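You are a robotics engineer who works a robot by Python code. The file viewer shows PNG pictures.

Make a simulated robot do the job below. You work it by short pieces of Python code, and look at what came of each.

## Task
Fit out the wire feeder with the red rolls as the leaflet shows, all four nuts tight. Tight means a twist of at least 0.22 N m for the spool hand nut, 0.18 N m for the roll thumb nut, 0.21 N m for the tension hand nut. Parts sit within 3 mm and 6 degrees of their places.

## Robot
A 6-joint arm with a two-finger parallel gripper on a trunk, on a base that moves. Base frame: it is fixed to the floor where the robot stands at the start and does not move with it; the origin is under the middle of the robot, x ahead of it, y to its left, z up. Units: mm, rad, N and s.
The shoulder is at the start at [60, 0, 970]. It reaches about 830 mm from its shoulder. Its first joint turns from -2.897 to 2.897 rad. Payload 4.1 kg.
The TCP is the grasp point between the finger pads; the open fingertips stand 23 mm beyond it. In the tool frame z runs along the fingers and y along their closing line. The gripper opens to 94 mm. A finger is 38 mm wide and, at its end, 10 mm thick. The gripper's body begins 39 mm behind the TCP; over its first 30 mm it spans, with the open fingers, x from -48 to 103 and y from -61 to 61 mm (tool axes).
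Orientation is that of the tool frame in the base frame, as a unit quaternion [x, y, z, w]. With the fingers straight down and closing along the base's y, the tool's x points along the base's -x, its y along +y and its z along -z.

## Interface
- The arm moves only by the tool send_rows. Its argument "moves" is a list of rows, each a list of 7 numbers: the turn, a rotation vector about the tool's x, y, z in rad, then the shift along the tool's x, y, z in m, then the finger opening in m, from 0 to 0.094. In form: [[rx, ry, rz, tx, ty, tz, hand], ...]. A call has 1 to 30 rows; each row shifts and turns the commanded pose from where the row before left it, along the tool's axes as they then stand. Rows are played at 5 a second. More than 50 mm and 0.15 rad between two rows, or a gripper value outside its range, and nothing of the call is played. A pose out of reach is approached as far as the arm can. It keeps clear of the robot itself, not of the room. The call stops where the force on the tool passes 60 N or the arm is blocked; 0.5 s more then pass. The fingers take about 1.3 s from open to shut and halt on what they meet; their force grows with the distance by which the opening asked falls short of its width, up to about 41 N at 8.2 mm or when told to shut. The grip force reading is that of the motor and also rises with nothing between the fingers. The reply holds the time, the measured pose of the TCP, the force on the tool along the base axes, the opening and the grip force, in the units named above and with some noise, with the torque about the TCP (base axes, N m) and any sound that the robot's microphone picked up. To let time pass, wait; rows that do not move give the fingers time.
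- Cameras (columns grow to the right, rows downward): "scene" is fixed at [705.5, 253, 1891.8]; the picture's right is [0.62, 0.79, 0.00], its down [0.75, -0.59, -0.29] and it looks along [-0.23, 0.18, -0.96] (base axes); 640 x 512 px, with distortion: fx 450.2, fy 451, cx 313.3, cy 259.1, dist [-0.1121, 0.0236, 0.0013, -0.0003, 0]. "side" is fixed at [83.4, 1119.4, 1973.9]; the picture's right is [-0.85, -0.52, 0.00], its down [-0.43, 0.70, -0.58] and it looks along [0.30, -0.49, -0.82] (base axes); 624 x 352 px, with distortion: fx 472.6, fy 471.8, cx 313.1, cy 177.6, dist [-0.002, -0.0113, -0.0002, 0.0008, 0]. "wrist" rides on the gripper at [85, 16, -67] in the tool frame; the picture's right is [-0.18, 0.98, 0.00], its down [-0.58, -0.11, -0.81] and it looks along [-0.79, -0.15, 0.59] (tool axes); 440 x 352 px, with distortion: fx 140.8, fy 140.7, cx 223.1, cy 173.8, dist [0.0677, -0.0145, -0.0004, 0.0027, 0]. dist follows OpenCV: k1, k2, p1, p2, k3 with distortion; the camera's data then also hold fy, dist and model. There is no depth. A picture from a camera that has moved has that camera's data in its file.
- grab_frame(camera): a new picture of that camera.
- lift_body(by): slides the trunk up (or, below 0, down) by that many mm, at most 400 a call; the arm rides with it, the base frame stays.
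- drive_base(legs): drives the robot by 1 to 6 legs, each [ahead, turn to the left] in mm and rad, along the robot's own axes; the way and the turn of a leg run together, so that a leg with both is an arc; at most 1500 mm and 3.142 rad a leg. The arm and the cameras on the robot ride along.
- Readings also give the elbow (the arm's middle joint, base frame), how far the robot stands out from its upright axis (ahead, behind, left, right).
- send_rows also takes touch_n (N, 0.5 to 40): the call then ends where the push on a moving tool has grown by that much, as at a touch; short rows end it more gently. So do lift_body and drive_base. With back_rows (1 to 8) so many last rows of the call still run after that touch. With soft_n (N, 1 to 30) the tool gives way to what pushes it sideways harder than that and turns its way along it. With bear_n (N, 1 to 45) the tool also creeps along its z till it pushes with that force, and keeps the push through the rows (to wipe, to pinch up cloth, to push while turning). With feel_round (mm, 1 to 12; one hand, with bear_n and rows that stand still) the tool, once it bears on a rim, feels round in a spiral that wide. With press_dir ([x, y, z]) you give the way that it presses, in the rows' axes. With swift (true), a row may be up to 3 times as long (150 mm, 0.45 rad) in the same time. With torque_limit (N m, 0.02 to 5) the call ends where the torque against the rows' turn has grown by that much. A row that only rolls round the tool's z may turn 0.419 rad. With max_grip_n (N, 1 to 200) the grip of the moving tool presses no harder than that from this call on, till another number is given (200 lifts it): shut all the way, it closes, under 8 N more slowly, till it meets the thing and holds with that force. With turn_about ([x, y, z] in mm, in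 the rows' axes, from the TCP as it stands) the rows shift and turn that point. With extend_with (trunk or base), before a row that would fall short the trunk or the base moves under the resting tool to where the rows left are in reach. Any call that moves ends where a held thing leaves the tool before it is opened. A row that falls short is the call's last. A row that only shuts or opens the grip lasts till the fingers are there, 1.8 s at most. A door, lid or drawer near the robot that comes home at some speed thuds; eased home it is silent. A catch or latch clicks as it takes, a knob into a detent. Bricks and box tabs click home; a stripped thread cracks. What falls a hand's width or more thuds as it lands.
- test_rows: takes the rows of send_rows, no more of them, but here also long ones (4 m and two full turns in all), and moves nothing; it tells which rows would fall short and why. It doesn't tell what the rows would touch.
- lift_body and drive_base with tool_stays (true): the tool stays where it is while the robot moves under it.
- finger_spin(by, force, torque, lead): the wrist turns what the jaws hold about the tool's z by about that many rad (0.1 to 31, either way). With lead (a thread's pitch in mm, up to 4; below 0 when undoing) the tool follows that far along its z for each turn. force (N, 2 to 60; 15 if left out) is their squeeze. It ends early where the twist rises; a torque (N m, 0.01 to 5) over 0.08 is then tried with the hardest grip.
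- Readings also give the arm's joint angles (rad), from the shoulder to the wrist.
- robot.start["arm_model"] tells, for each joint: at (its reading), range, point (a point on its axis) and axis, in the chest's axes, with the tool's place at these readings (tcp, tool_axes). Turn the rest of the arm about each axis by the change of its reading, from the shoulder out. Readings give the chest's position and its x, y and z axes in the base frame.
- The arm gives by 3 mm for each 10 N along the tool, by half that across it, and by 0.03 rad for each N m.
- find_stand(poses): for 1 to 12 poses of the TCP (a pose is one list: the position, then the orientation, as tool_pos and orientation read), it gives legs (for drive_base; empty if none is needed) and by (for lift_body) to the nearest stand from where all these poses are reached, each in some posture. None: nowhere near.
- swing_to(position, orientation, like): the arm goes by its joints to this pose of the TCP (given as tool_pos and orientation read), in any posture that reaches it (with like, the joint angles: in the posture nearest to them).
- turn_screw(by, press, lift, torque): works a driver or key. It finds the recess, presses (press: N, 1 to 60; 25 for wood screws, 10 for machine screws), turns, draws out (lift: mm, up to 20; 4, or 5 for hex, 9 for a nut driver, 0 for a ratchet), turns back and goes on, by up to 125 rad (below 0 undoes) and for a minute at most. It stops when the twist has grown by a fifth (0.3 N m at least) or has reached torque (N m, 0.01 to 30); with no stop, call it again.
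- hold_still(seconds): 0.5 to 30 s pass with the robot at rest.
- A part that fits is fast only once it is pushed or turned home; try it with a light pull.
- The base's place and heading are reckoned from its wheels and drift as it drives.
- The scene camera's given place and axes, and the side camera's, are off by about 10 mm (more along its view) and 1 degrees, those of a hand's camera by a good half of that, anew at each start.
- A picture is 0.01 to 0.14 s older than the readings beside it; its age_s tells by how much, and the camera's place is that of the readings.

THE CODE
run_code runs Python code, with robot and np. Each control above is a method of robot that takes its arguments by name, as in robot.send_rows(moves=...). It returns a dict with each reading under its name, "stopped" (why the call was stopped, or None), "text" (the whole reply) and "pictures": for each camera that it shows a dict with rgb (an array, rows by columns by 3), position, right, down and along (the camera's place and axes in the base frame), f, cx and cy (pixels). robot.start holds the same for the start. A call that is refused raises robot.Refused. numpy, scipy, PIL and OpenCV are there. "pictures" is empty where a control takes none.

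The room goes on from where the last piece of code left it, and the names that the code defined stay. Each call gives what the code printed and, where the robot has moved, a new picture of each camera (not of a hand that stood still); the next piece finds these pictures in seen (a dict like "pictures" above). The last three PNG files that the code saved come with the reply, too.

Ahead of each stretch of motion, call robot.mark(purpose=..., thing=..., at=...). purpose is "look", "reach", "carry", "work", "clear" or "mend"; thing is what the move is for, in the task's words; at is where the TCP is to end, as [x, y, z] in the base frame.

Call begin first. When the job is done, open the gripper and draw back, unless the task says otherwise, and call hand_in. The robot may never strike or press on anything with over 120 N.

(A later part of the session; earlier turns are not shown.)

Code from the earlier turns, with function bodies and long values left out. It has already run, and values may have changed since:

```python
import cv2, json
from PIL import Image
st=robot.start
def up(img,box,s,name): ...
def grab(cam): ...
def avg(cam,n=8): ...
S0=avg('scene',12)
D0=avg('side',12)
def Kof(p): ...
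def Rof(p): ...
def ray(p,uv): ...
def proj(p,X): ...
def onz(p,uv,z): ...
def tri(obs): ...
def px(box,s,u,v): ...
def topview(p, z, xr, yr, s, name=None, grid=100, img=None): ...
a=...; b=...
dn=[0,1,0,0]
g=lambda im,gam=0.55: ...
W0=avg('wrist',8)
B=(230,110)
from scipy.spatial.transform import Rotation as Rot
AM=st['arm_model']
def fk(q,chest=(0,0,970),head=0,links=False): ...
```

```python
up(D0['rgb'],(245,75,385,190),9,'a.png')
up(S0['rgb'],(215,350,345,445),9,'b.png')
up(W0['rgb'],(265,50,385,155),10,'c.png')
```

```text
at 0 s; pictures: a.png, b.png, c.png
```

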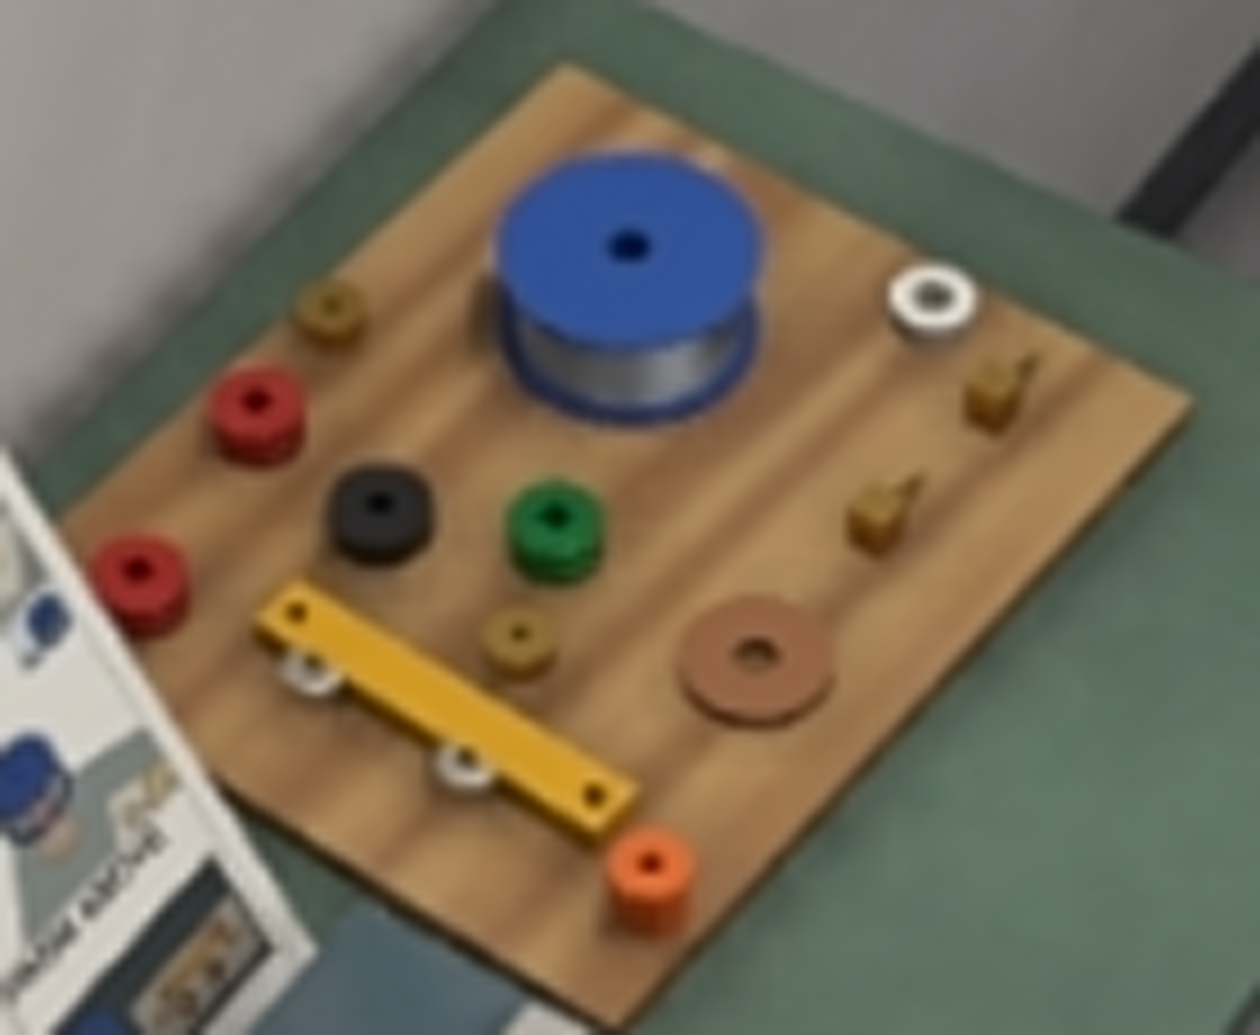

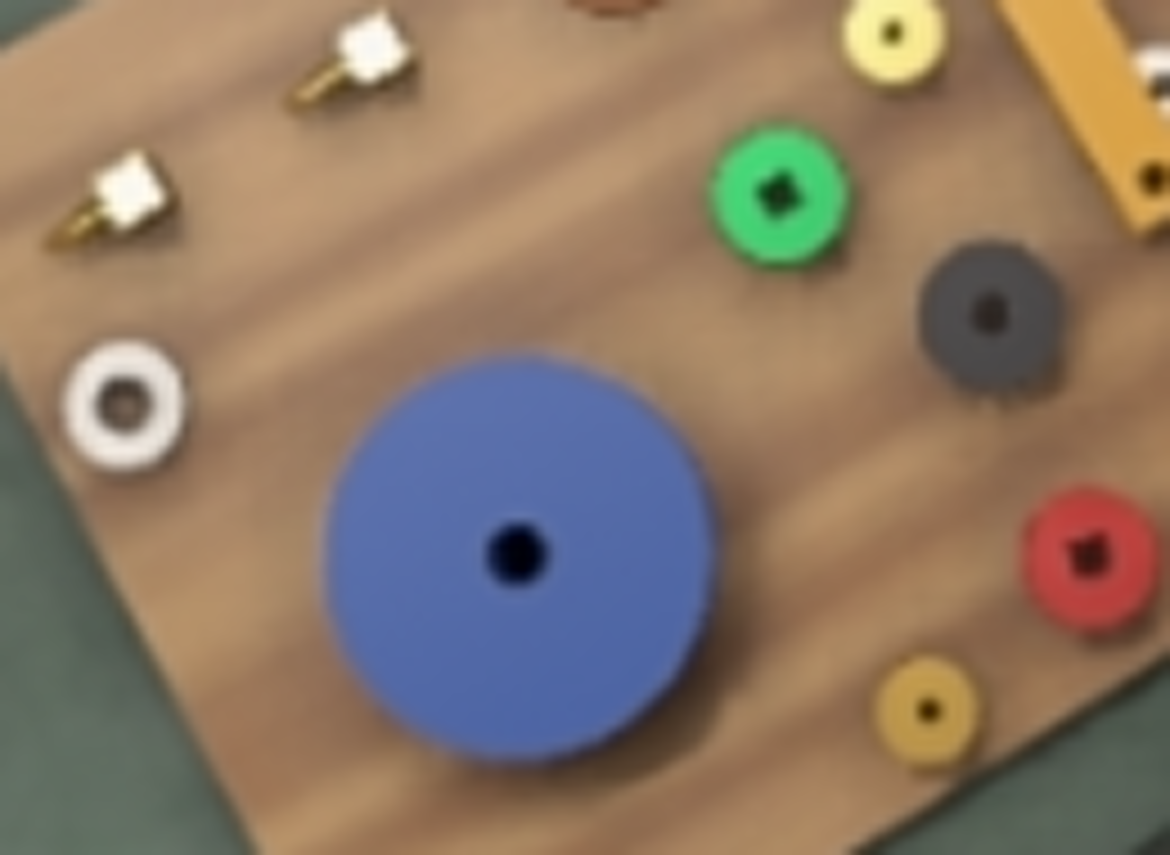

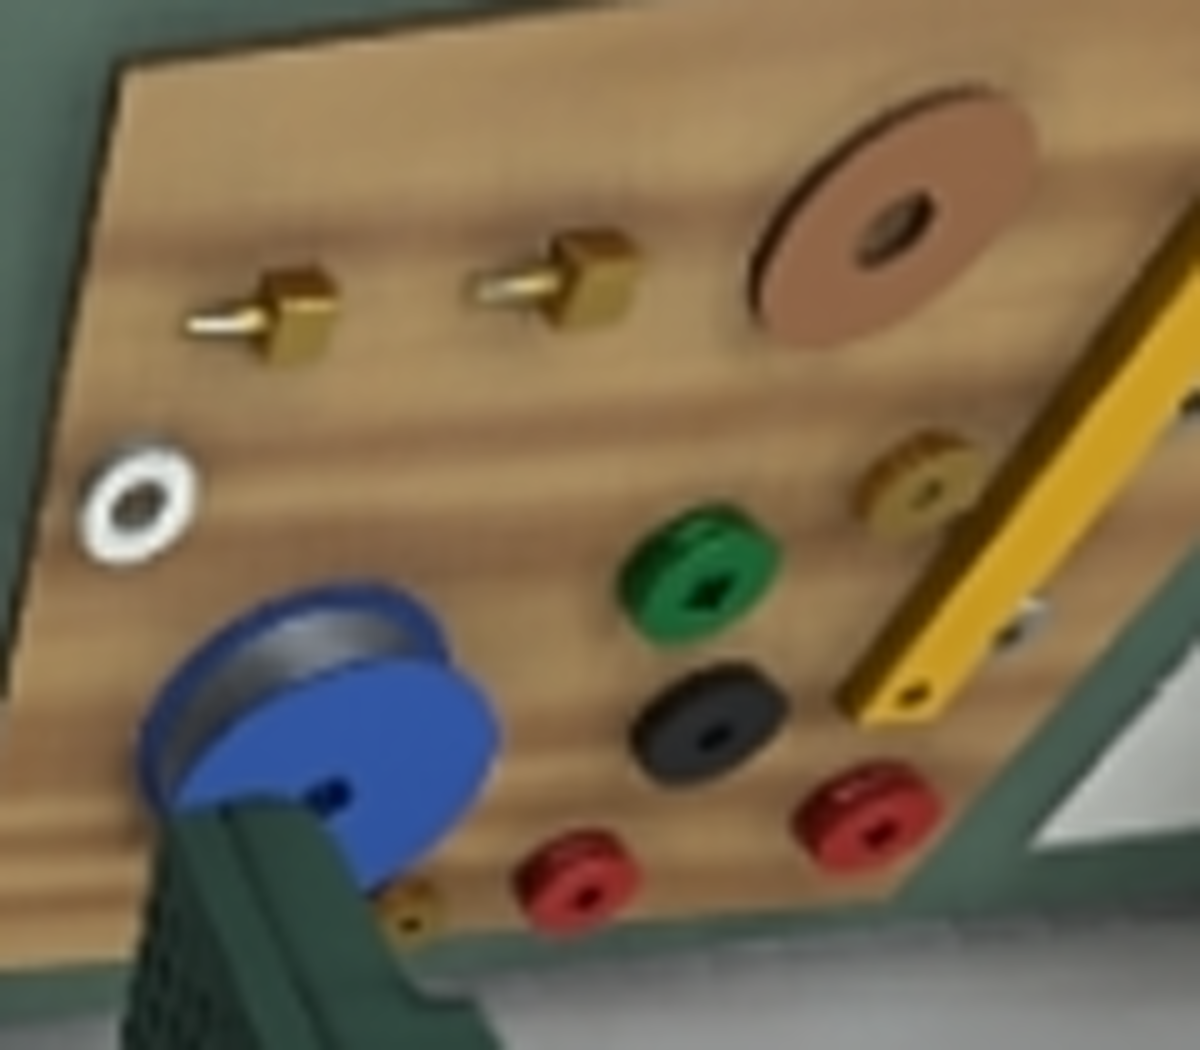

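```python
from scipy.optimize import least_squares
sA=lambda u,v:px((190,280),5,u,v); sB=lambda u,v:px((300,150),4,u,v); sC=lambda u,v:px((215,350),9,u,v)
dA=lambda u,v:px((100,90),4,u,v); dB=lambda u,v:px((245,75),9,u,v); dC=lambda u,v:px((230,110),4,u,v)
wA=lambda u,v:px((200,0),5,u,v); wB=lambda u,v:px((265,50),10,u,v)
OBS={ # name: scene, side, wrist
'spool':(sC(518,554),dB(629,247),wB(329,797)),
'white':(sC(124,405),dB(933,297),wB(138,507)),
'green':(sC(779,195),dB(555,516),wB(707,595)),
'black':(sC(990,314),dB(380,504),wB(714,738)),
'redA':(sC(1089,555),dB(256,401),wB(588,895)),
'redB':(sA(867,524),dB(138,570),wB(880,834)),
'nutA':(sC(892,32),dB(520,633),wB(930,490)),
'nutB':(sC(929,711),dB(331,306),wB(410,922)),
'disc':(sA(465,298),dB(757,654),wB(897,230)),
'orange':(sA(617,121),dB(651,863),wA(1111,264)),
'bar1':(sA(624,212),dB(594,795),wA(967,358)),
'bar2':(sA(766,448),dB(296,612),wB(913,694)),
'g1':(sC(131,191),dB(993,380),wB(302,331)),
'g2':(sC(373,48),dB(876,503),wB(603,294)),
'bd1':(sA(58,419),dB(1195,400),wB(123,68)),
'bd2':(sA(677,58),dB(618,1026),wA(1200,182)),
'bd3':(sA(353,975),dB(567,62),wA(304,735)),
'bd4':(sA(993,570),None,wB(888,899)),
'plate1':(sB(73,348),dA(938,457),None),'plate2':(sB(388,146),dA(728,733),None),'plate3':(sB(489,267),dA(598,652),None),'plate4':(sB(170,480),dA(816,388),None),
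'sockR':(sB(157,385),dA(857,450),None),'sockL':(sB(398,227),dA(693,657),None),
'spT':(sB(598,160),dA(514,698),None),
'leafTL':(sB(1054,360),dA(68,490),None),'leafTR':(sB(460,820),dA(527,57),None),'leafBR':(sB(227,667),dA(720,362),wA(1077,400)),
'benchFR':(px((0,160),3,448,520),dC(782,69),None),
}
def adj(p,d):
    q=dict(p);R=Rot.from_rotvec(d[3:]).as_matrix()
    q['position']=np.array(p['position'])+d[:3]
    M=Rof(p);U,_,Vt=np.linalg.svd(M);M=U@Vt
    for k,row in zip(('right','down','along'),M): q[k]=R@row
    return q
names=list(OBS);cams=[S0,D0,W0]
X0=np.array([tri([(c,o) for c,o in zip(cams,OBS[n]) if o is not None])[0] for n in names])
def res(x):
    cs=[adj(c,x[6*i:6*i+6]) for i,c in enumerate(cams)];X=x[18:].reshape(-1,3);r=[]
    for i,c in enumerate(cs):
        idx=[j for j,n in enumerate(names) if OBS[n][i] is not None]
        r+=list(((proj(c,X[idx])-np.array([OBS[names[j]][i] for j in idx]))/0.3).ravel())
    for i,(sp,sr) in enumerate([(8,.012),(8,.012),(4,.007)]):
        r+=list(x[6*i:6*i+3]/sp)+list(x[6*i+3:6*i+6]/sr)
    Z={n:X[j,2] for j,n in enumerate(names)}
    for grp in (['bd1','bd2','bd3','bd4'],['plate1','plate2','plate3','plate4','sockR','sockL'],['redA','redB','green'],['nutA','nutB'],['g1','g2'],['bar1','bar2'],['leafTL','leafTR']):
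        z=np.array([Z[n] for n in grp]);r+=list((z-z.mean())/.3)
    return np.array(r)
sol=least_squares(res,np.r_[np.zeros(18),X0.ravel()],loss='soft_l1')
print(sol.x[:18].reshape(3,6).round(4),np.sqrt(np.mean(sol.fun**2)))
PT={n:sol.x[18:].reshape(-1,3)[j] for j,n in enumerate(names)}
for n in names: print(n,PT[n].round(1))
S0a,D0a,W0a=[adj(c,sol.x[6*i:6*i+6]) for i,c in enumerate(cams)]
def fitcirc(p,c,z,r0,span=4,n=72,img=None,ang=None):
    img=p['rgbf'] if img is None else img
    from scipy.ndimage import map_coordinates
    c=np.array(c[:2],float)
    for it in range(3):
        th=np.linspace(0,2*np.pi,n,endpoint=False) if ang is None else ang
        rr=np.arange(r0-span,r0+span,.1)
        Pw=np.stack([c[0]+np.outer(np.cos(th),rr),c[1]+np.outer(np.sin(th),rr),np.full((len(th),len(rr)),z)],-1)
        uv=proj(p,Pw.reshape(-1,3))
        V=np.stack([map_coordinates(img[...,k],[uv[:,1],uv[:,0]],order=3,mode='nearest') for k in range(3)],-1).reshape(len(th),len(rr),3)
        G=np.linalg.norm(np.gradient(V,axis=1),axis=2);e=rr[G.argmax(1)]
        E=c+np.c_[np.cos(th),np.sin(th)]*e[:,None]
        s=least_squares(lambda x:np.linalg.norm(E-x[:2],axis=1)-x[2],[*c,r0],loss='soft_l1',f_scale=.3)
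        c=s.x[:2];r0=s.x[2]
    return c,r0,np.median(np.abs(s.fun))
for n,r in dict(spool=50,white=16,green=18,black=20,redA=18,redB=18,nutA=13,nutB=13,disc=28,orange=15).items():
    c,rr,e=fitcirc(S0a,PT[n],PT[n][2],r);print(n,c.round(1),'D',round(2*rr,1),round(e,2))
```

```text
[[ 2.10600e-01 -8.20870e+00  1.99678e+01  5.40000e-03  2.90000e-03
   1.84000e-02]
 [ 5.55400e+00  4.99000e-02 -3.66830e+00 -3.20000e-03 -1.90000e-03
   1.00000e-04]
 [-1.25000e+00  1.51880e+00 -1.05780e+00  7.10000e-03  2.10000e-03
   2.50000e-03]] 0.6365713568042874
spool [675.6 151.2 817.8]
white [580.   85.1 784.2]
green [641.5 259.7 791.7]
black [700.5 286.4 789.5]
redA [765.9 269.8 791.7]
redB [756.5 360.4 791.7]
nutA [624.  311.1 787.4]
nutB [772.  211.6 787.3]
disc [549.8 269.7 781.3]
orange [526.4 382.4 802.2]
bar1 [563.9 358.7 787.9]
bar2 [698.5 344.1 787.8]
g1 [535.7 119.4 793.6]
g2 [543.5 194.6 793.6]
bd1 [474.9  69.9 771.3]
bd2 [512.4 428.7 771.2]
bd3 [775.6  38.7 771.3]
bd4 [812.5 398.4 771.3]
plate1 [406.1 488.1 852.2]
plate2 [416.9 737.4 852.2]
plate3 [520.9 734.4 852.2]
plate4 [509.8 483.5 852.3]
sockR [456.9 514.3 852.3]
sockL [465.3 705.  852.3]
spT [520.1 807.6 916.2]
leafTL [ 778.3  871.1 1025.5]
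leafTR [ 762.8  452.  1025.5]
leafBR [614.5 455.4 765.8]
benchFR [324.9  -1.2 751.3]
spool [675.7 150.3] D 100.7 0.1
white [579.8  85. ] D 32.4 0.11
green [641.3 259.9] D 34.3 0.2
black [701.6 286.3] D 41.1 0.49
redA [765.8 269.3] D 35.7 0.45
redB [755.9 360.4] D 35.1 0.82
nutA [624.4 311.2] D 26.8 0.1
nutB [771.8 211.2] D 26.2 0.19
disc [551.4 269.2] D 57.1 0.38
orange [526.2 382.3] D 28.4 0.2
at 0 s; pictures: none, as the robot has not moved
```

```python
up(g(W0['rgbf'],.7),(90,115,370,290),5,'a.png')
a=cv2.resize(g(D0['rgbf'],.7)[0:40,400:460],None,fx=12,fy=12,interpolation=cv2.INTER_CUBIC)
Image.fromarray(a).save('b.png')
up(g(S0['rgbf'],.7),(0,290,120,410),8,'c.png')
tp=np.array(st['tool_pos']);Rt=Rot.from_quat(st['orientation']).as_matrix()
for y in (47,-47):
  for x,z in ((19,23),(-19,23),(19,-23),(-19,-23),(0,0)):
    X=tp+Rt@np.array([x,y,z]);u=proj(W0,X)[0];print((x,y,z),((u-[90,115]+.5)*5).round(0),((proj(D0a,X)[0]-[400,0]+.5)*12).round(0),((proj(S0a,X)[0]-[0,290]+.5)*8).round(0))
```

```text
(19, 47, 23) [986.  23.] [374. 269.] [703. 388.]
(-19, 47, 23) [948. 210.] [225. 217.] [786. 531.]
(19, 47, -23) [1106.  289.] [415.  98.] [599. 358.]
(-19, 47, -23) [1025.  445.] [261.  46.] [685. 509.]
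(0, 47, 0) [1004.  238.] [318. 159.] [694. 446.]
(19, -47, 23) [365. 124.] [530.  64.] [344. 641.]
(-19, -47, 23) [465. 269.] [384.  15.] [423. 788.]
(19, -47, -23) [269. 375.] [ 574. -107.] [220. 626.]
(-19, -47, -23) [416. 489.] [ 424. -156.] [301. 781.]
(0, -47, 0) [392. 309.] [477. -45.] [323. 709.]
at 0 s; pictures: a.png, b.png, c.png
```

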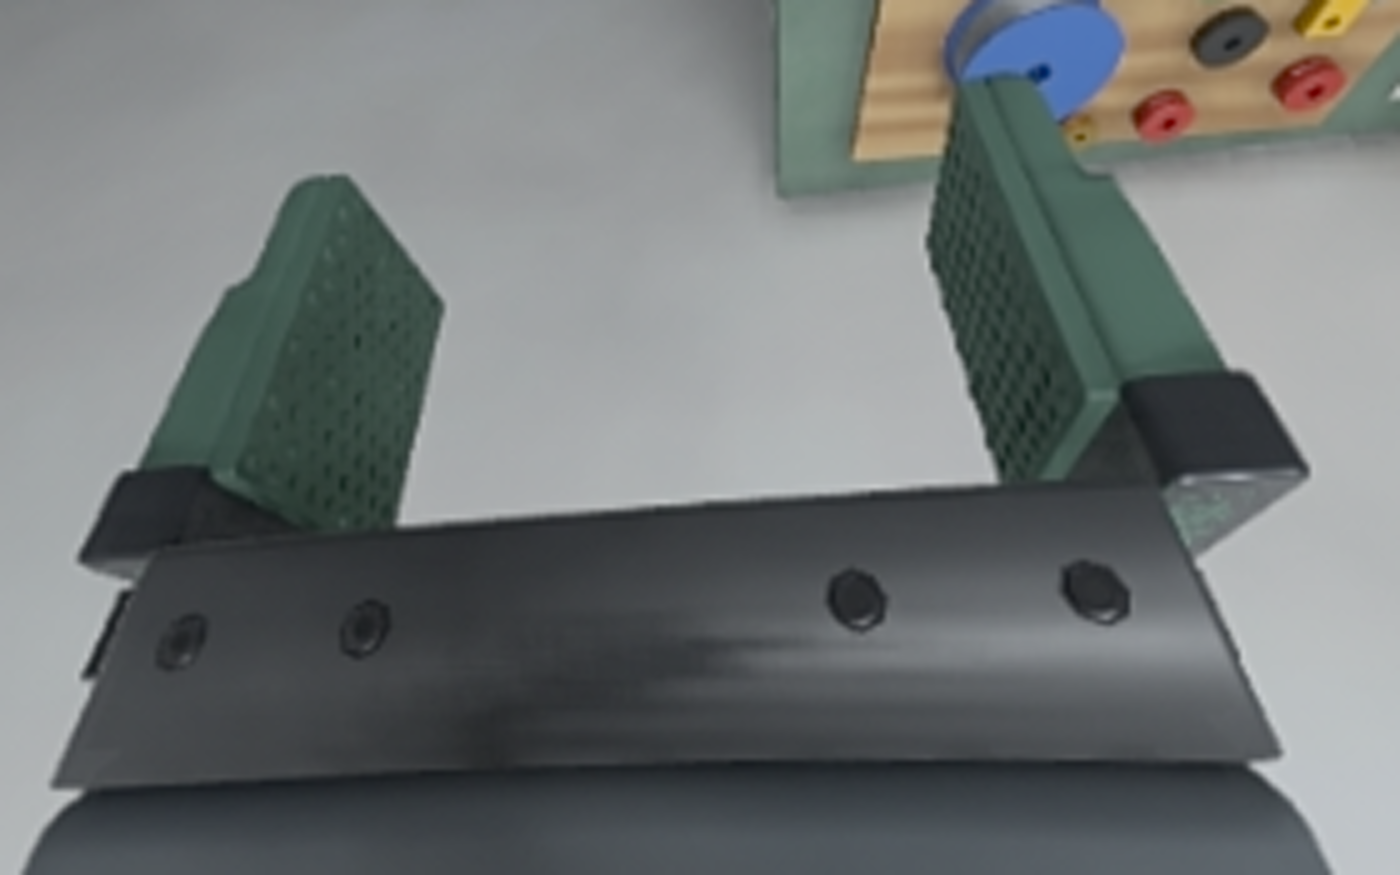

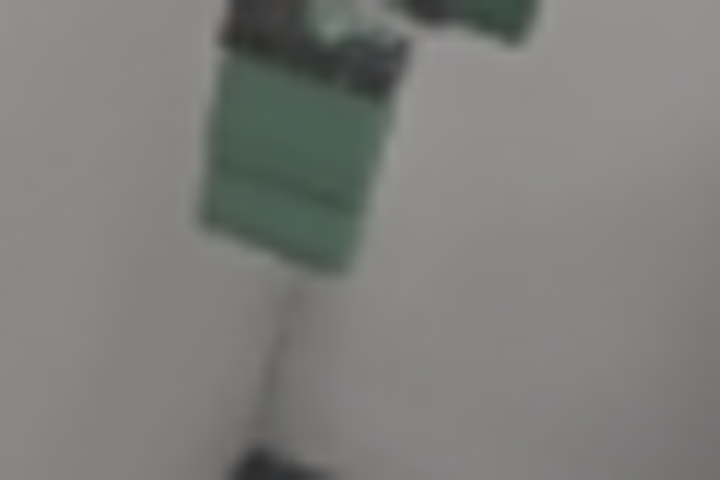

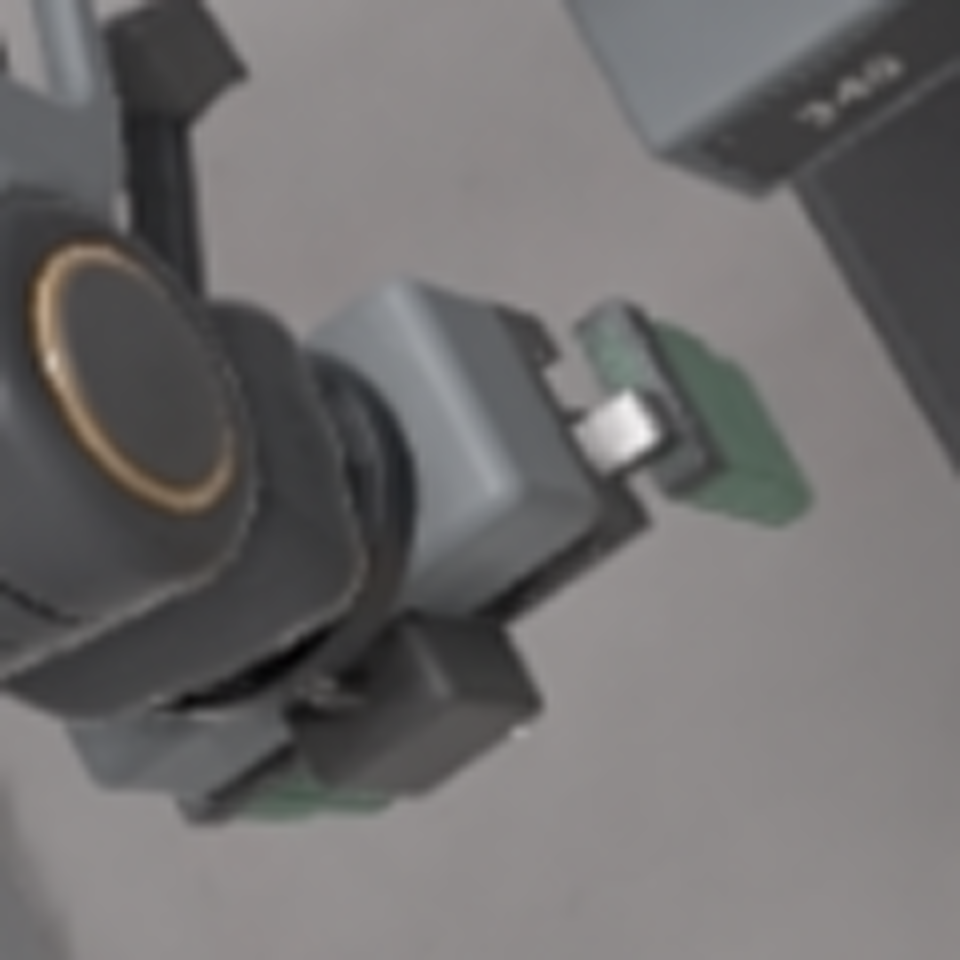

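```python
print('rack foot',onz(D0a,px((330,0),3,352,347),0),onz(D0a,px((330,0),3,865,572),0),onz(S0a,px((0,160),3,165,1025),0))
print('leg',onz(D0a,dC(621,511),0),[onz(D0a,dC(*q),z).round(0) for q in((643,408),(430,730),(272,960)) for z in (180,210)])
print('base front',onz(D0a,dC(740,430),200),'rear',onz(D0a,dC(1185,745),200))
def sim(legs,s=(0,0,-.004)):
    x,y,h=s;out=[]
    for a,t in legs:
        for i in range(100):
            h+=t/200;x+=a/100*np.cos(h);y+=a/100*np.sin(h);h+=t/200;out.append((x,y,h))
    return np.array(out)
def err(v):
    e=sim([(v[0],1.45),(v[1],0),(270,-1.49)])[-1];return [e[0]-92,e[1]-335]
v=least_squares(err,[-100,200]).x
legs=[[round(v[0]),1.45],[round(v[1]),0],[270,-1.49]];T=sim(legs);print(legs,T[-1])
C=np.array([[255,225],[255,-225],[-255,225],[-255,-225]])
pts=np.array([[x+c[0]*np.cos(h)-c[1]*np.sin(h),y+c[0]*np.sin(h)+c[1]*np.cos(h)] for x,y,h in T for c in C])
print('min y',pts[:,1].min(),'min x',pts[:,0].min(),'min gap to leg line',(351+0.043*(pts[:,1]-51)-pts[:,0]).min())
```

```text
rack foot [[ 400.30630146 -836.27093245    0.        ]] [[-5.28376907e+02 -8.06342133e+02  2.27373675e-13]] [[ 4.25609263e+02 -8.43865256e+02 -2.27373675e-13]]
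leg [[ 3.52211701e+02  4.40582402e+01 -2.27373675e-13]] [array([[365.,  14., 180.]]), array([[360.,  33., 210.]]), array([[380., 461., 180.]]), array([[375., 472., 210.]]), array([[394., 731., 180.]]), array([[389., 737., 210.]])]
base front [[259.75408163  -3.04966757 200.        ]] rear [[-258.88168464   97.61235952  200.        ]]
[[-193, 1.45], [295, 0], [270, -1.49]] [ 9.18886735e+01  3.34648823e+02 -4.40000000e-02]
min y -404.1548635189515 min x -440.15011953405406 min gap to leg line 12.52936161419052
at 0 s; pictures: none, as the robot has not moved
```

```python
robot.mark(purpose='reach',thing='wire feeder and its parts',at=[503,257,1165])
r=robot.drive_base(legs=legs);print(r['text'])
```

```text
time: 9.1
tool_pos: [504.8, 233.7, 1163.8]
orientation: [0.036, 0.999, 0.0, 0.0]
wrist_force: [0.4, 0.5, 0.3]
ft_torque: [-0.02, 0.04, -0.02]
opening: 93.9
grip_force: 0.2
joint angles: [0.169, -0.035, 0.0, 1.543, 0.0, 1.634, -0.169]
elbow: [183.5, 314.6, 1281.9]
trunk travel left (down, up): [-400.0, 190.0]
robot x, y, heading: [99.7, 324.9, -0.067]
stands out: [463.0, 262.0, 300.0, 268.0]
chest position: [96.2, 323.4, 968.4]
chest axes: [[0.9975, -0.0706, -0.0004], [0.0706, 0.9975, -0.0001], [0.0004, 0.0, 1.0]]
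cut short: leg 3
at 9 s; pictures: scene, wrist, side
```

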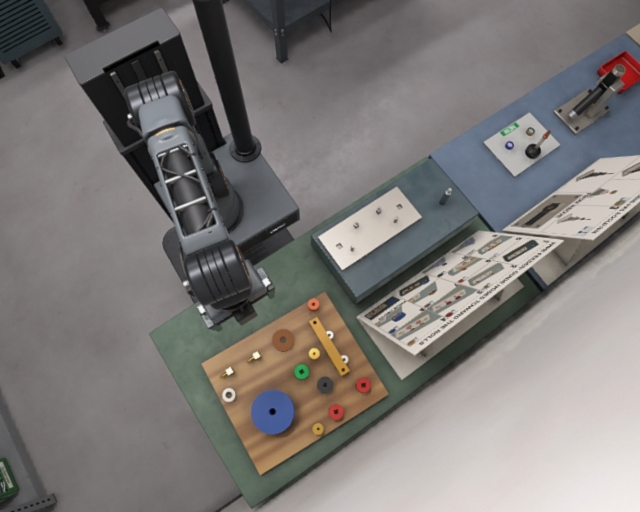

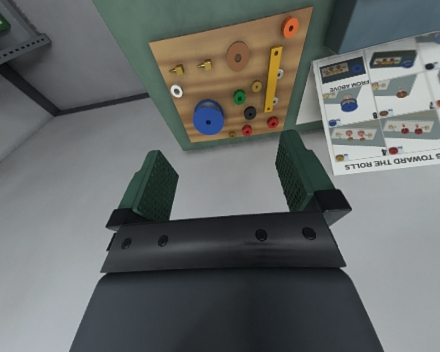

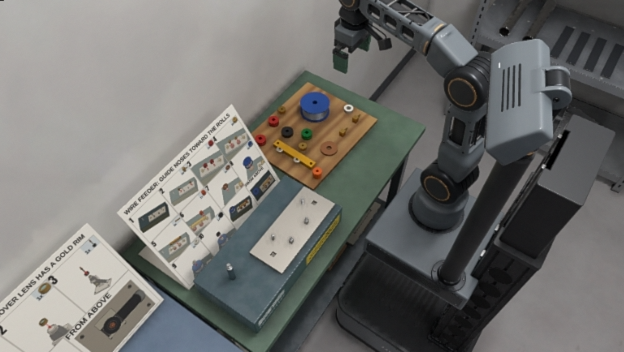

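```python
print({k:v for k,v in r.items() if k not in('pictures','text')})
S1=avg('scene',8);D1=avg('side',8);W1=avg('wrist',8)
d=np.abs(S1['rgbf']-S0['rgbf']).mean(2)
Image.fromarray(np.clip(d*8,0,255).astype(np.uint8)).resize((960,768)).save('a.png')
up(g(D1['rgbf']),(230,110,540,352),4,'b.png')
up(W1['rgb'],(135,0,440,185),5,'c.png')
```

```text
{'stopped': None, 'time': 9.1, 'tool_pos': [504.8, 233.7, 1163.8], 'orientation': [0.036, 0.999, 0.0, 0.0], 'wrist_force': [0.4, 0.5, 0.3], 'ft_torque': [-0.02, 0.04, -0.02], 'opening': 93.9, 'grip_force': 0.2, 'joint angles': [0.169, -0.035, 0.0, 1.543, 0.0, 1.634, -0.169], 'elbow': [183.5, 314.6, 1281.9], 'trunk travel left (down, up)': [-400.0, 190.0], 'robot x, y, heading': [99.7, 324.9, -0.067], 'stands out': [463.0, 262.0, 300.0, 268.0], 'chest position': [96.2, 323.4, 968.4], 'chest axes': [[0.9975, -0.0706, -0.0004], [0.0706, 0.9975, -0.0001], [0.0004, 0.0, 1.0]], 'cut short': 'leg 3'}
at 9 s; pictures: a.png, b.png, c.png
```

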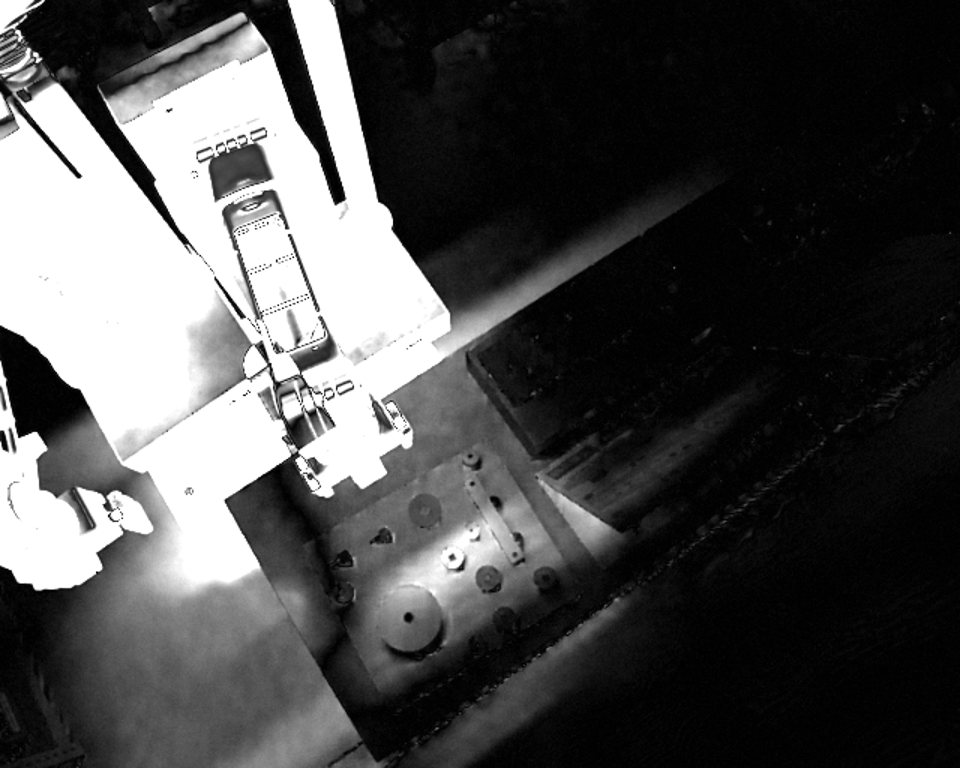

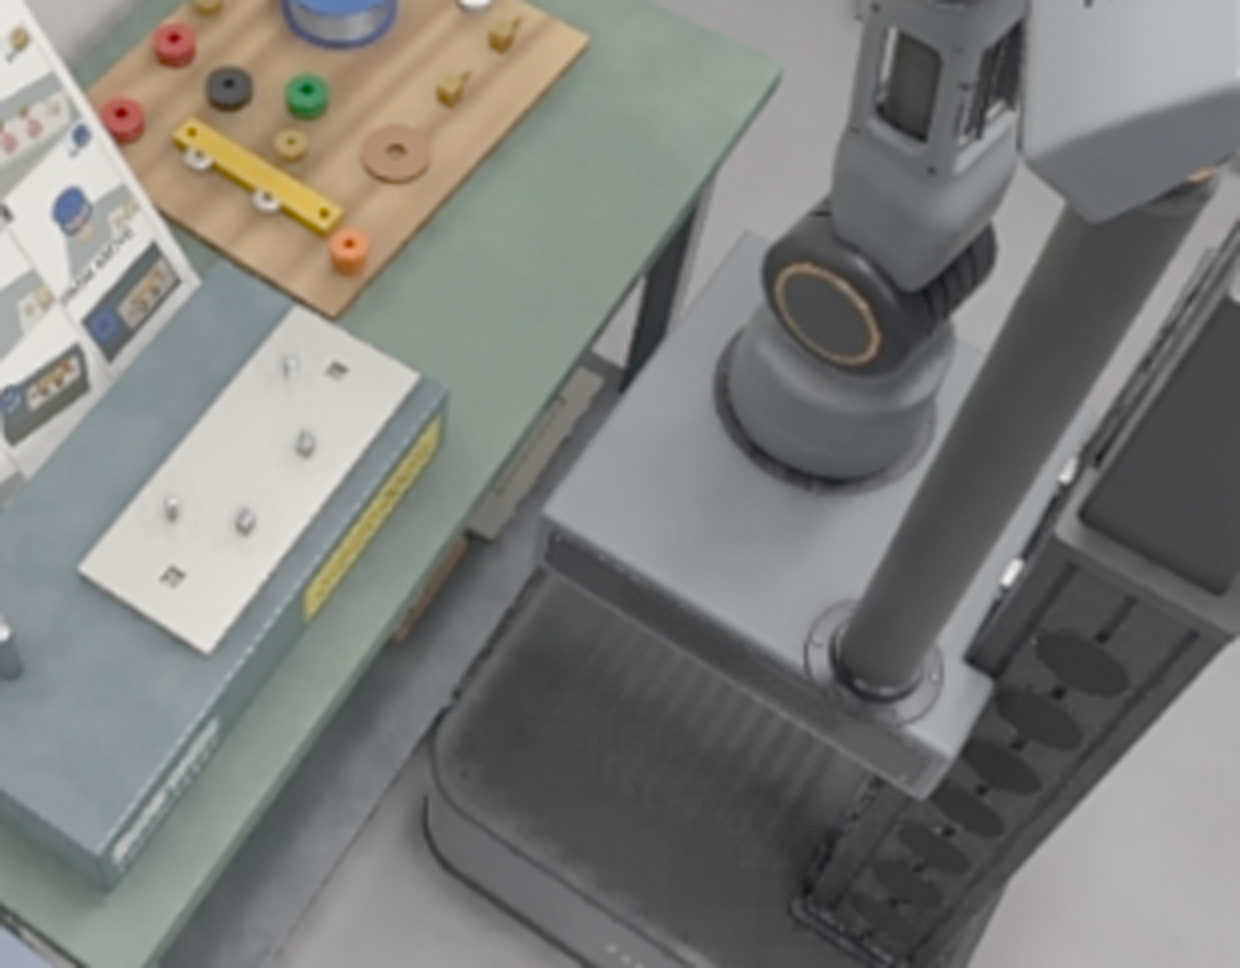

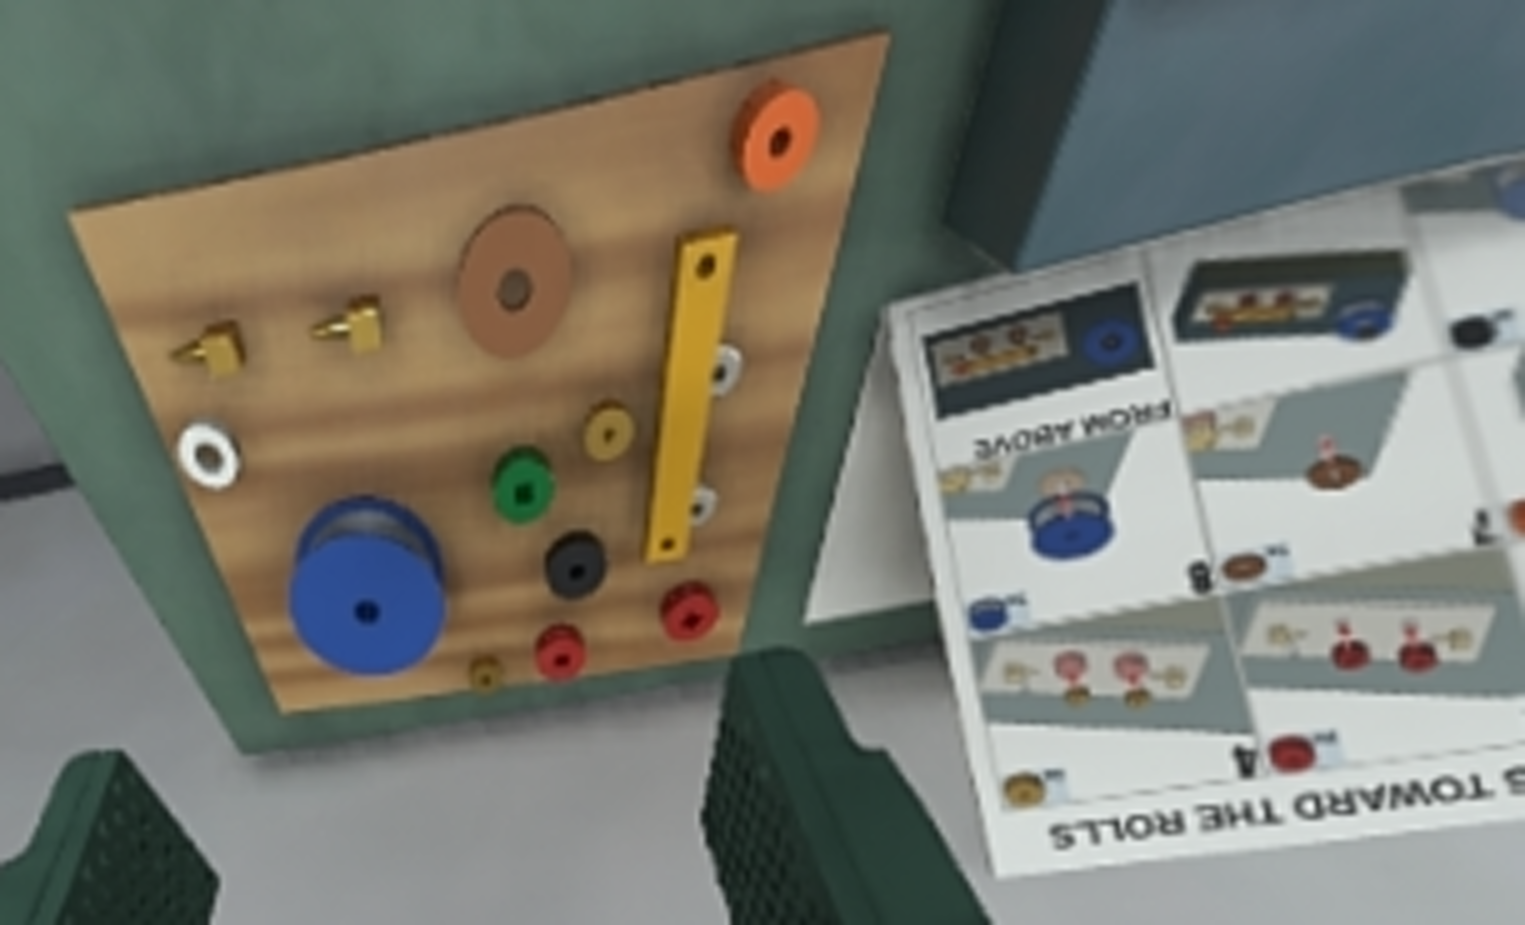

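```python
R0=np.diag([-1.,1,-1])
def Ryaw(deg): return Rot.from_euler('z',deg,degrees=True).as_matrix()@R0
CAMT=np.array([85,16,-67.])
def snap(cam='wrist',n=6):
    rs=[robot.grab_frame(camera=cam) for _ in range(n)]
    ps=[r['pictures'][cam] for r in rs]
    p=dict(ps[-1]);p['rgbf']=np.mean([q['rgb'].astype(np.float32) for q in ps],0);p['rgb']=np.clip(p['rgbf']+.5,0,255).astype(np.uint8)
    for k in('position','right','down','along'): p[k]=np.mean([q[k] for q in ps],0)
    p['possd']=np.std([q['position'] for q in ps],0)
    if 'tool_pos' in rs[0]:
        p['tp']=np.mean([r['tool_pos'] for r in rs],0);p['tR']=Rot.from_quat([r['orientation'] for r in rs]).mean().as_matrix();p['tpsd']=np.std([r['tool_pos'] for r in rs],0)
        p['open']=np.mean([r['opening'] for r in rs]);p['F']=np.mean([r['wrist_force'] for r in rs],0);p['T']=np.mean([r['ft_torque'] for r in rs],0)
    return p
W1=snap();print(W1['possd'],W1.get('tpsd'),W1.get('tp'),W1.get('tR'),W1['position'])
print(robot.grab_frame(camera='wrist').keys())
```

```text
[5.68434189e-14 0.00000000e+00 0.00000000e+00] None None None [ 421.9  253.6 1230.7]
dict_keys(['stopped', 'text', 'taken', 'pictures'])
at 9 s; pictures: none, as the robot has not moved
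```

```python
class St: pass
Z=St();Z.p=np.array(r['tool_pos'],float);Z.R=Rot.from_quat(r['orientation']).as_matrix();Z.o=94.;LOG=[]
def yawof(R): return float(np.degrees(np.arctan2(-R[1,0],-R[0,0])))
def meas(r): return np.array(r['tool_pos'],float),Rot.from_quat(r['orientation']).as_matrix()
def brief(r):
    p,R=meas(r)
    skip=('pictures','text','time','tool_pos','orientation','wrist_force','ft_torque','opening','grip_force','joint angles','elbow','trunk travel left (down, up)','robot x, y, heading','stands out','chest position','chest axes')
    print('t',r['time'],'pos',p,'yaw %.1f'%yawof(R),'tilt',np.degrees(R[:2,2]).round(2),'F',r['wrist_force'],'T',r['ft_torque'],'open',r['opening'],'grip',r['grip_force'],'q7',r['joint angles'][6],'trunk',r['trunk travel left (down, up)'][1],{k:v for k,v in r.items() if k not in skip and v is not None})
def rows_from(poses,p=None,R=None):
    p=Z.p if p is None else p;R=Z.R if R is None else R;rows=[]
    for q,Q,o in poses:
        rows.append([*Rot.from_matrix(R.T@Q).as_rotvec(),*(R.T@(q-p)/1e3),min(max(o,0),94)/1e3]);p,R=q,Q
    return [[float(x) for x in w] for w in rows]
def path(vias,yaw=None,o=None,v=42,w=.135,rad=35,win=(0,1),owin=(0,1),n=None):
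    # rounded polyline from the commanded pose, eased in and out; yaw turns within the window win
    P=[Z.p]+[np.array(x,float) for x in vias];pts=[P[0]]
    for i in range(1,len(P)-1):
        a,b,c=P[i-1],P[i],P[i+1];la=np.linalg.norm(b-a);lc=np.linalg.norm(c-b)
        s=b+(a-b)/la*min(rad,la/2);e=b+(c-b)/lc*min(rad,lc/2)
        pts+=[(1-t)**2*s+2*t*(1-t)*b+t*t*e for t in np.linspace(0,1,12)]
    pts.append(P[-1]);pts=np.array(pts);L=np.r_[0,np.cumsum(np.linalg.norm(np.diff(pts,axis=0),axis=1))]
    y0=yawof(Z.R);y1=y0 if yaw is None else yaw;o1=Z.o if o is None else o
    tilt=Rot.from_matrix(Z.R@Ryaw(y0).T).as_rotvec()
    for N in ([n] if n else range(1,31)):
        wt=np.minimum(1,np.minimum(np.arange(N)+.8,np.arange(N)[::-1]+.6)/2.6);s=np.cumsum(wt)/wt.sum()
        f=np.clip((s-win[0])/(win[1]-win[0]),0,1);fo=np.clip((s-owin[0])/(owin[1]-owin[0]),0,1)
        if np.diff(np.r_[0,s]).max()*L[-1]<=v and np.diff(np.r_[0,f]).max()*abs(np.radians(y1-y0))<=w: break
    return [(np.array([np.interp(si*L[-1],L,pts[:,k]) for k in range(3)]),Rot.from_rotvec(tilt*(1-si)).as_matrix()@Ryaw(y0+(y1-y0)*fi),Z.o+(o1-Z.o)*fj) for si,fi,fj in zip(s,f,fo)]
def play(poses,test=True,**kw):
    rows=rows_from(poses)
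    if test:
        t=robot.test_rows(moves=rows)['text']
        if 'every row is in reach' not in t: raise RuntimeError(t)
    r=robot.send_rows(moves=rows,**kw);Z.r=r;Z.o=poses[-1][2];p,R=meas(r)
    if r['stopped'] or any(k in kw for k in('bear_n','soft_n')): Z.p,Z.R=p,R
    else: Z.p,Z.R=poses[-1][0],poses[-1][1]
    LOG.append((Z.p.copy(),Z.R.copy(),{k:v for k,v in r.items() if k!='pictures'}))
    brief(r);print('   off cmd',(p-Z.p).round(1),'rows',len(rows));return r
def go(vias,yaw=None,o=None,kw={},**k): return play(path(vias,yaw,o,**k),**kw)
V={}
def view(name,n=6):
    p=snap('wrist',n);p['tp'],p['tR']=meas(Z.r);p['cp']=Z.p.copy();p['cR']=Z.R.copy();p['open']=Z.r['opening'];p['q']=Z.r['joint angles'];V[name]=p
    print(name,'cam in tool',(p['tR'].T@(p['position']-p['tp'])).round(1));return p
Z.r=r;view('v1')
robot.mark(purpose='reach',thing='first wire guide',at=[543,195,806])
go([[530,205,960]],yaw=-55,o=70)
view('v2');S2=snap('scene');D2=snap('side')
up(V['v2']['rgb'],(0,0,440,240),3,'a.png')
```

```text
v1 cam in tool [ 84.1  13.9 -66.9]
t 11.3 pos [528.9 203.8 957.7] yaw -54.9 tilt [-0.   -0.26] F [-0.8, -0.2, -0.3] T [-0.01, -0.01, 0.0] open 69.8 grip 0.1 q7 0.667 trunk 190.0 {"joints allow a turn about the tool's z of": [2.269, -3.665]}
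   off cmd [-1.1 -1.2 -2.3] rows 9
v2 cam in tool [ 85.6  14.4 -68.4]
at 11 s; pictures: scene, wrist, side, a.png
```

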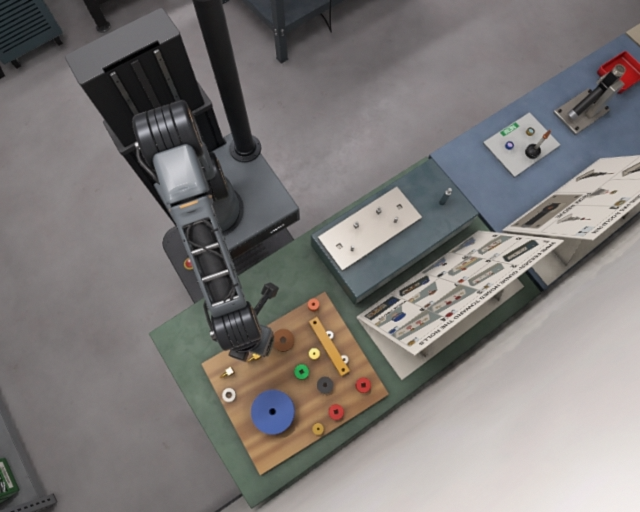

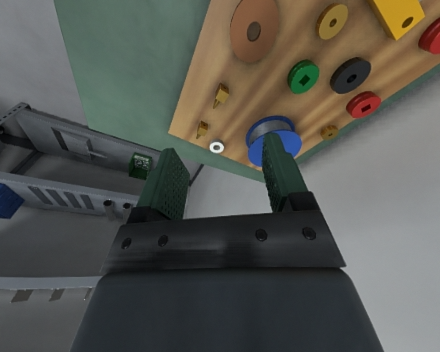

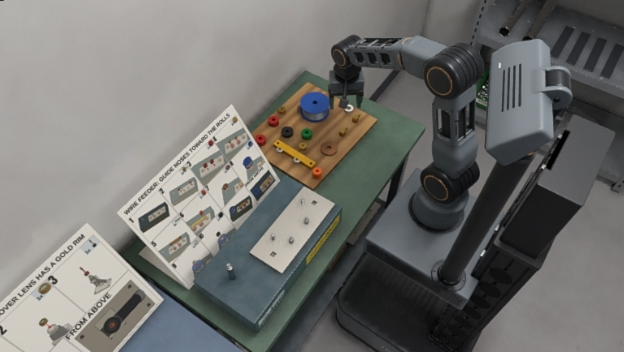

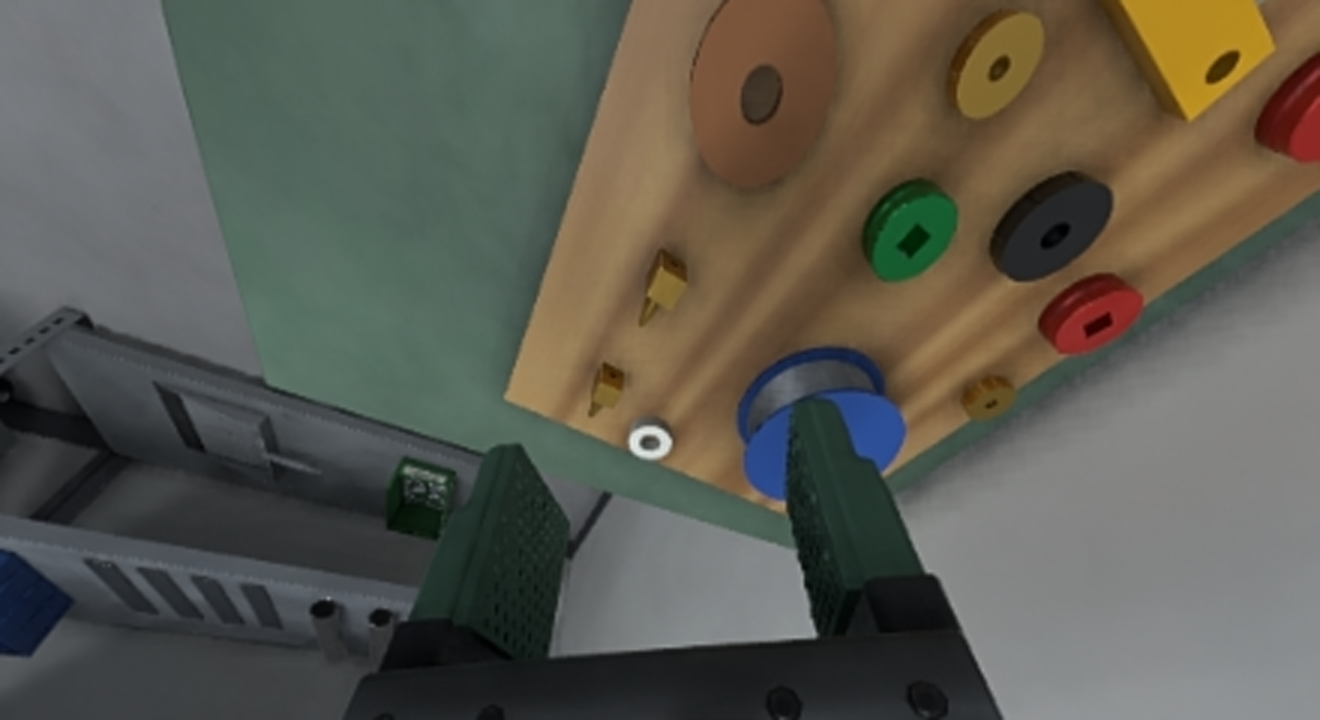

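```python
print(onz(V['v2'],px((0,0),3,667,289),793),onz(V['v2'],px((0,0),3,605,393),793),onz(V['v2'],px((0,0),3,650,442),784))
gg=onz(V['v2'],px((0,0),3,667,289),793)[0]
go([[gg[0],gg[1],850]],yaw=-90,o=44)
view('v3');S3=snap('scene');D3=snap('side')
up(V['v3']['rgb'],(100,0,440,240),4,'a.png')
```

```text
[[535.23266948 180.49555323 793.        ]] [[524.78062807 104.58147758 793.        ]] [[570.88885767  69.12770411 784.        ]]
t 13.7 pos [533.8 181.3 848.9] yaw -89.8 tilt [0. 0.] F [0.0, -0.3, 0.0] T [0.0, 0.02, -0.03] open 45.2 grip 0.1 q7 1.216 trunk 190.0 {"joints allow a turn about the tool's z of": [1.745, -4.189]}
   off cmd [-1.4  0.8 -1.1] rows 7
v3 cam in tool [ 82.3  15.1 -68. ]
at 14 s; pictures: scene, wrist, side, a.png
```

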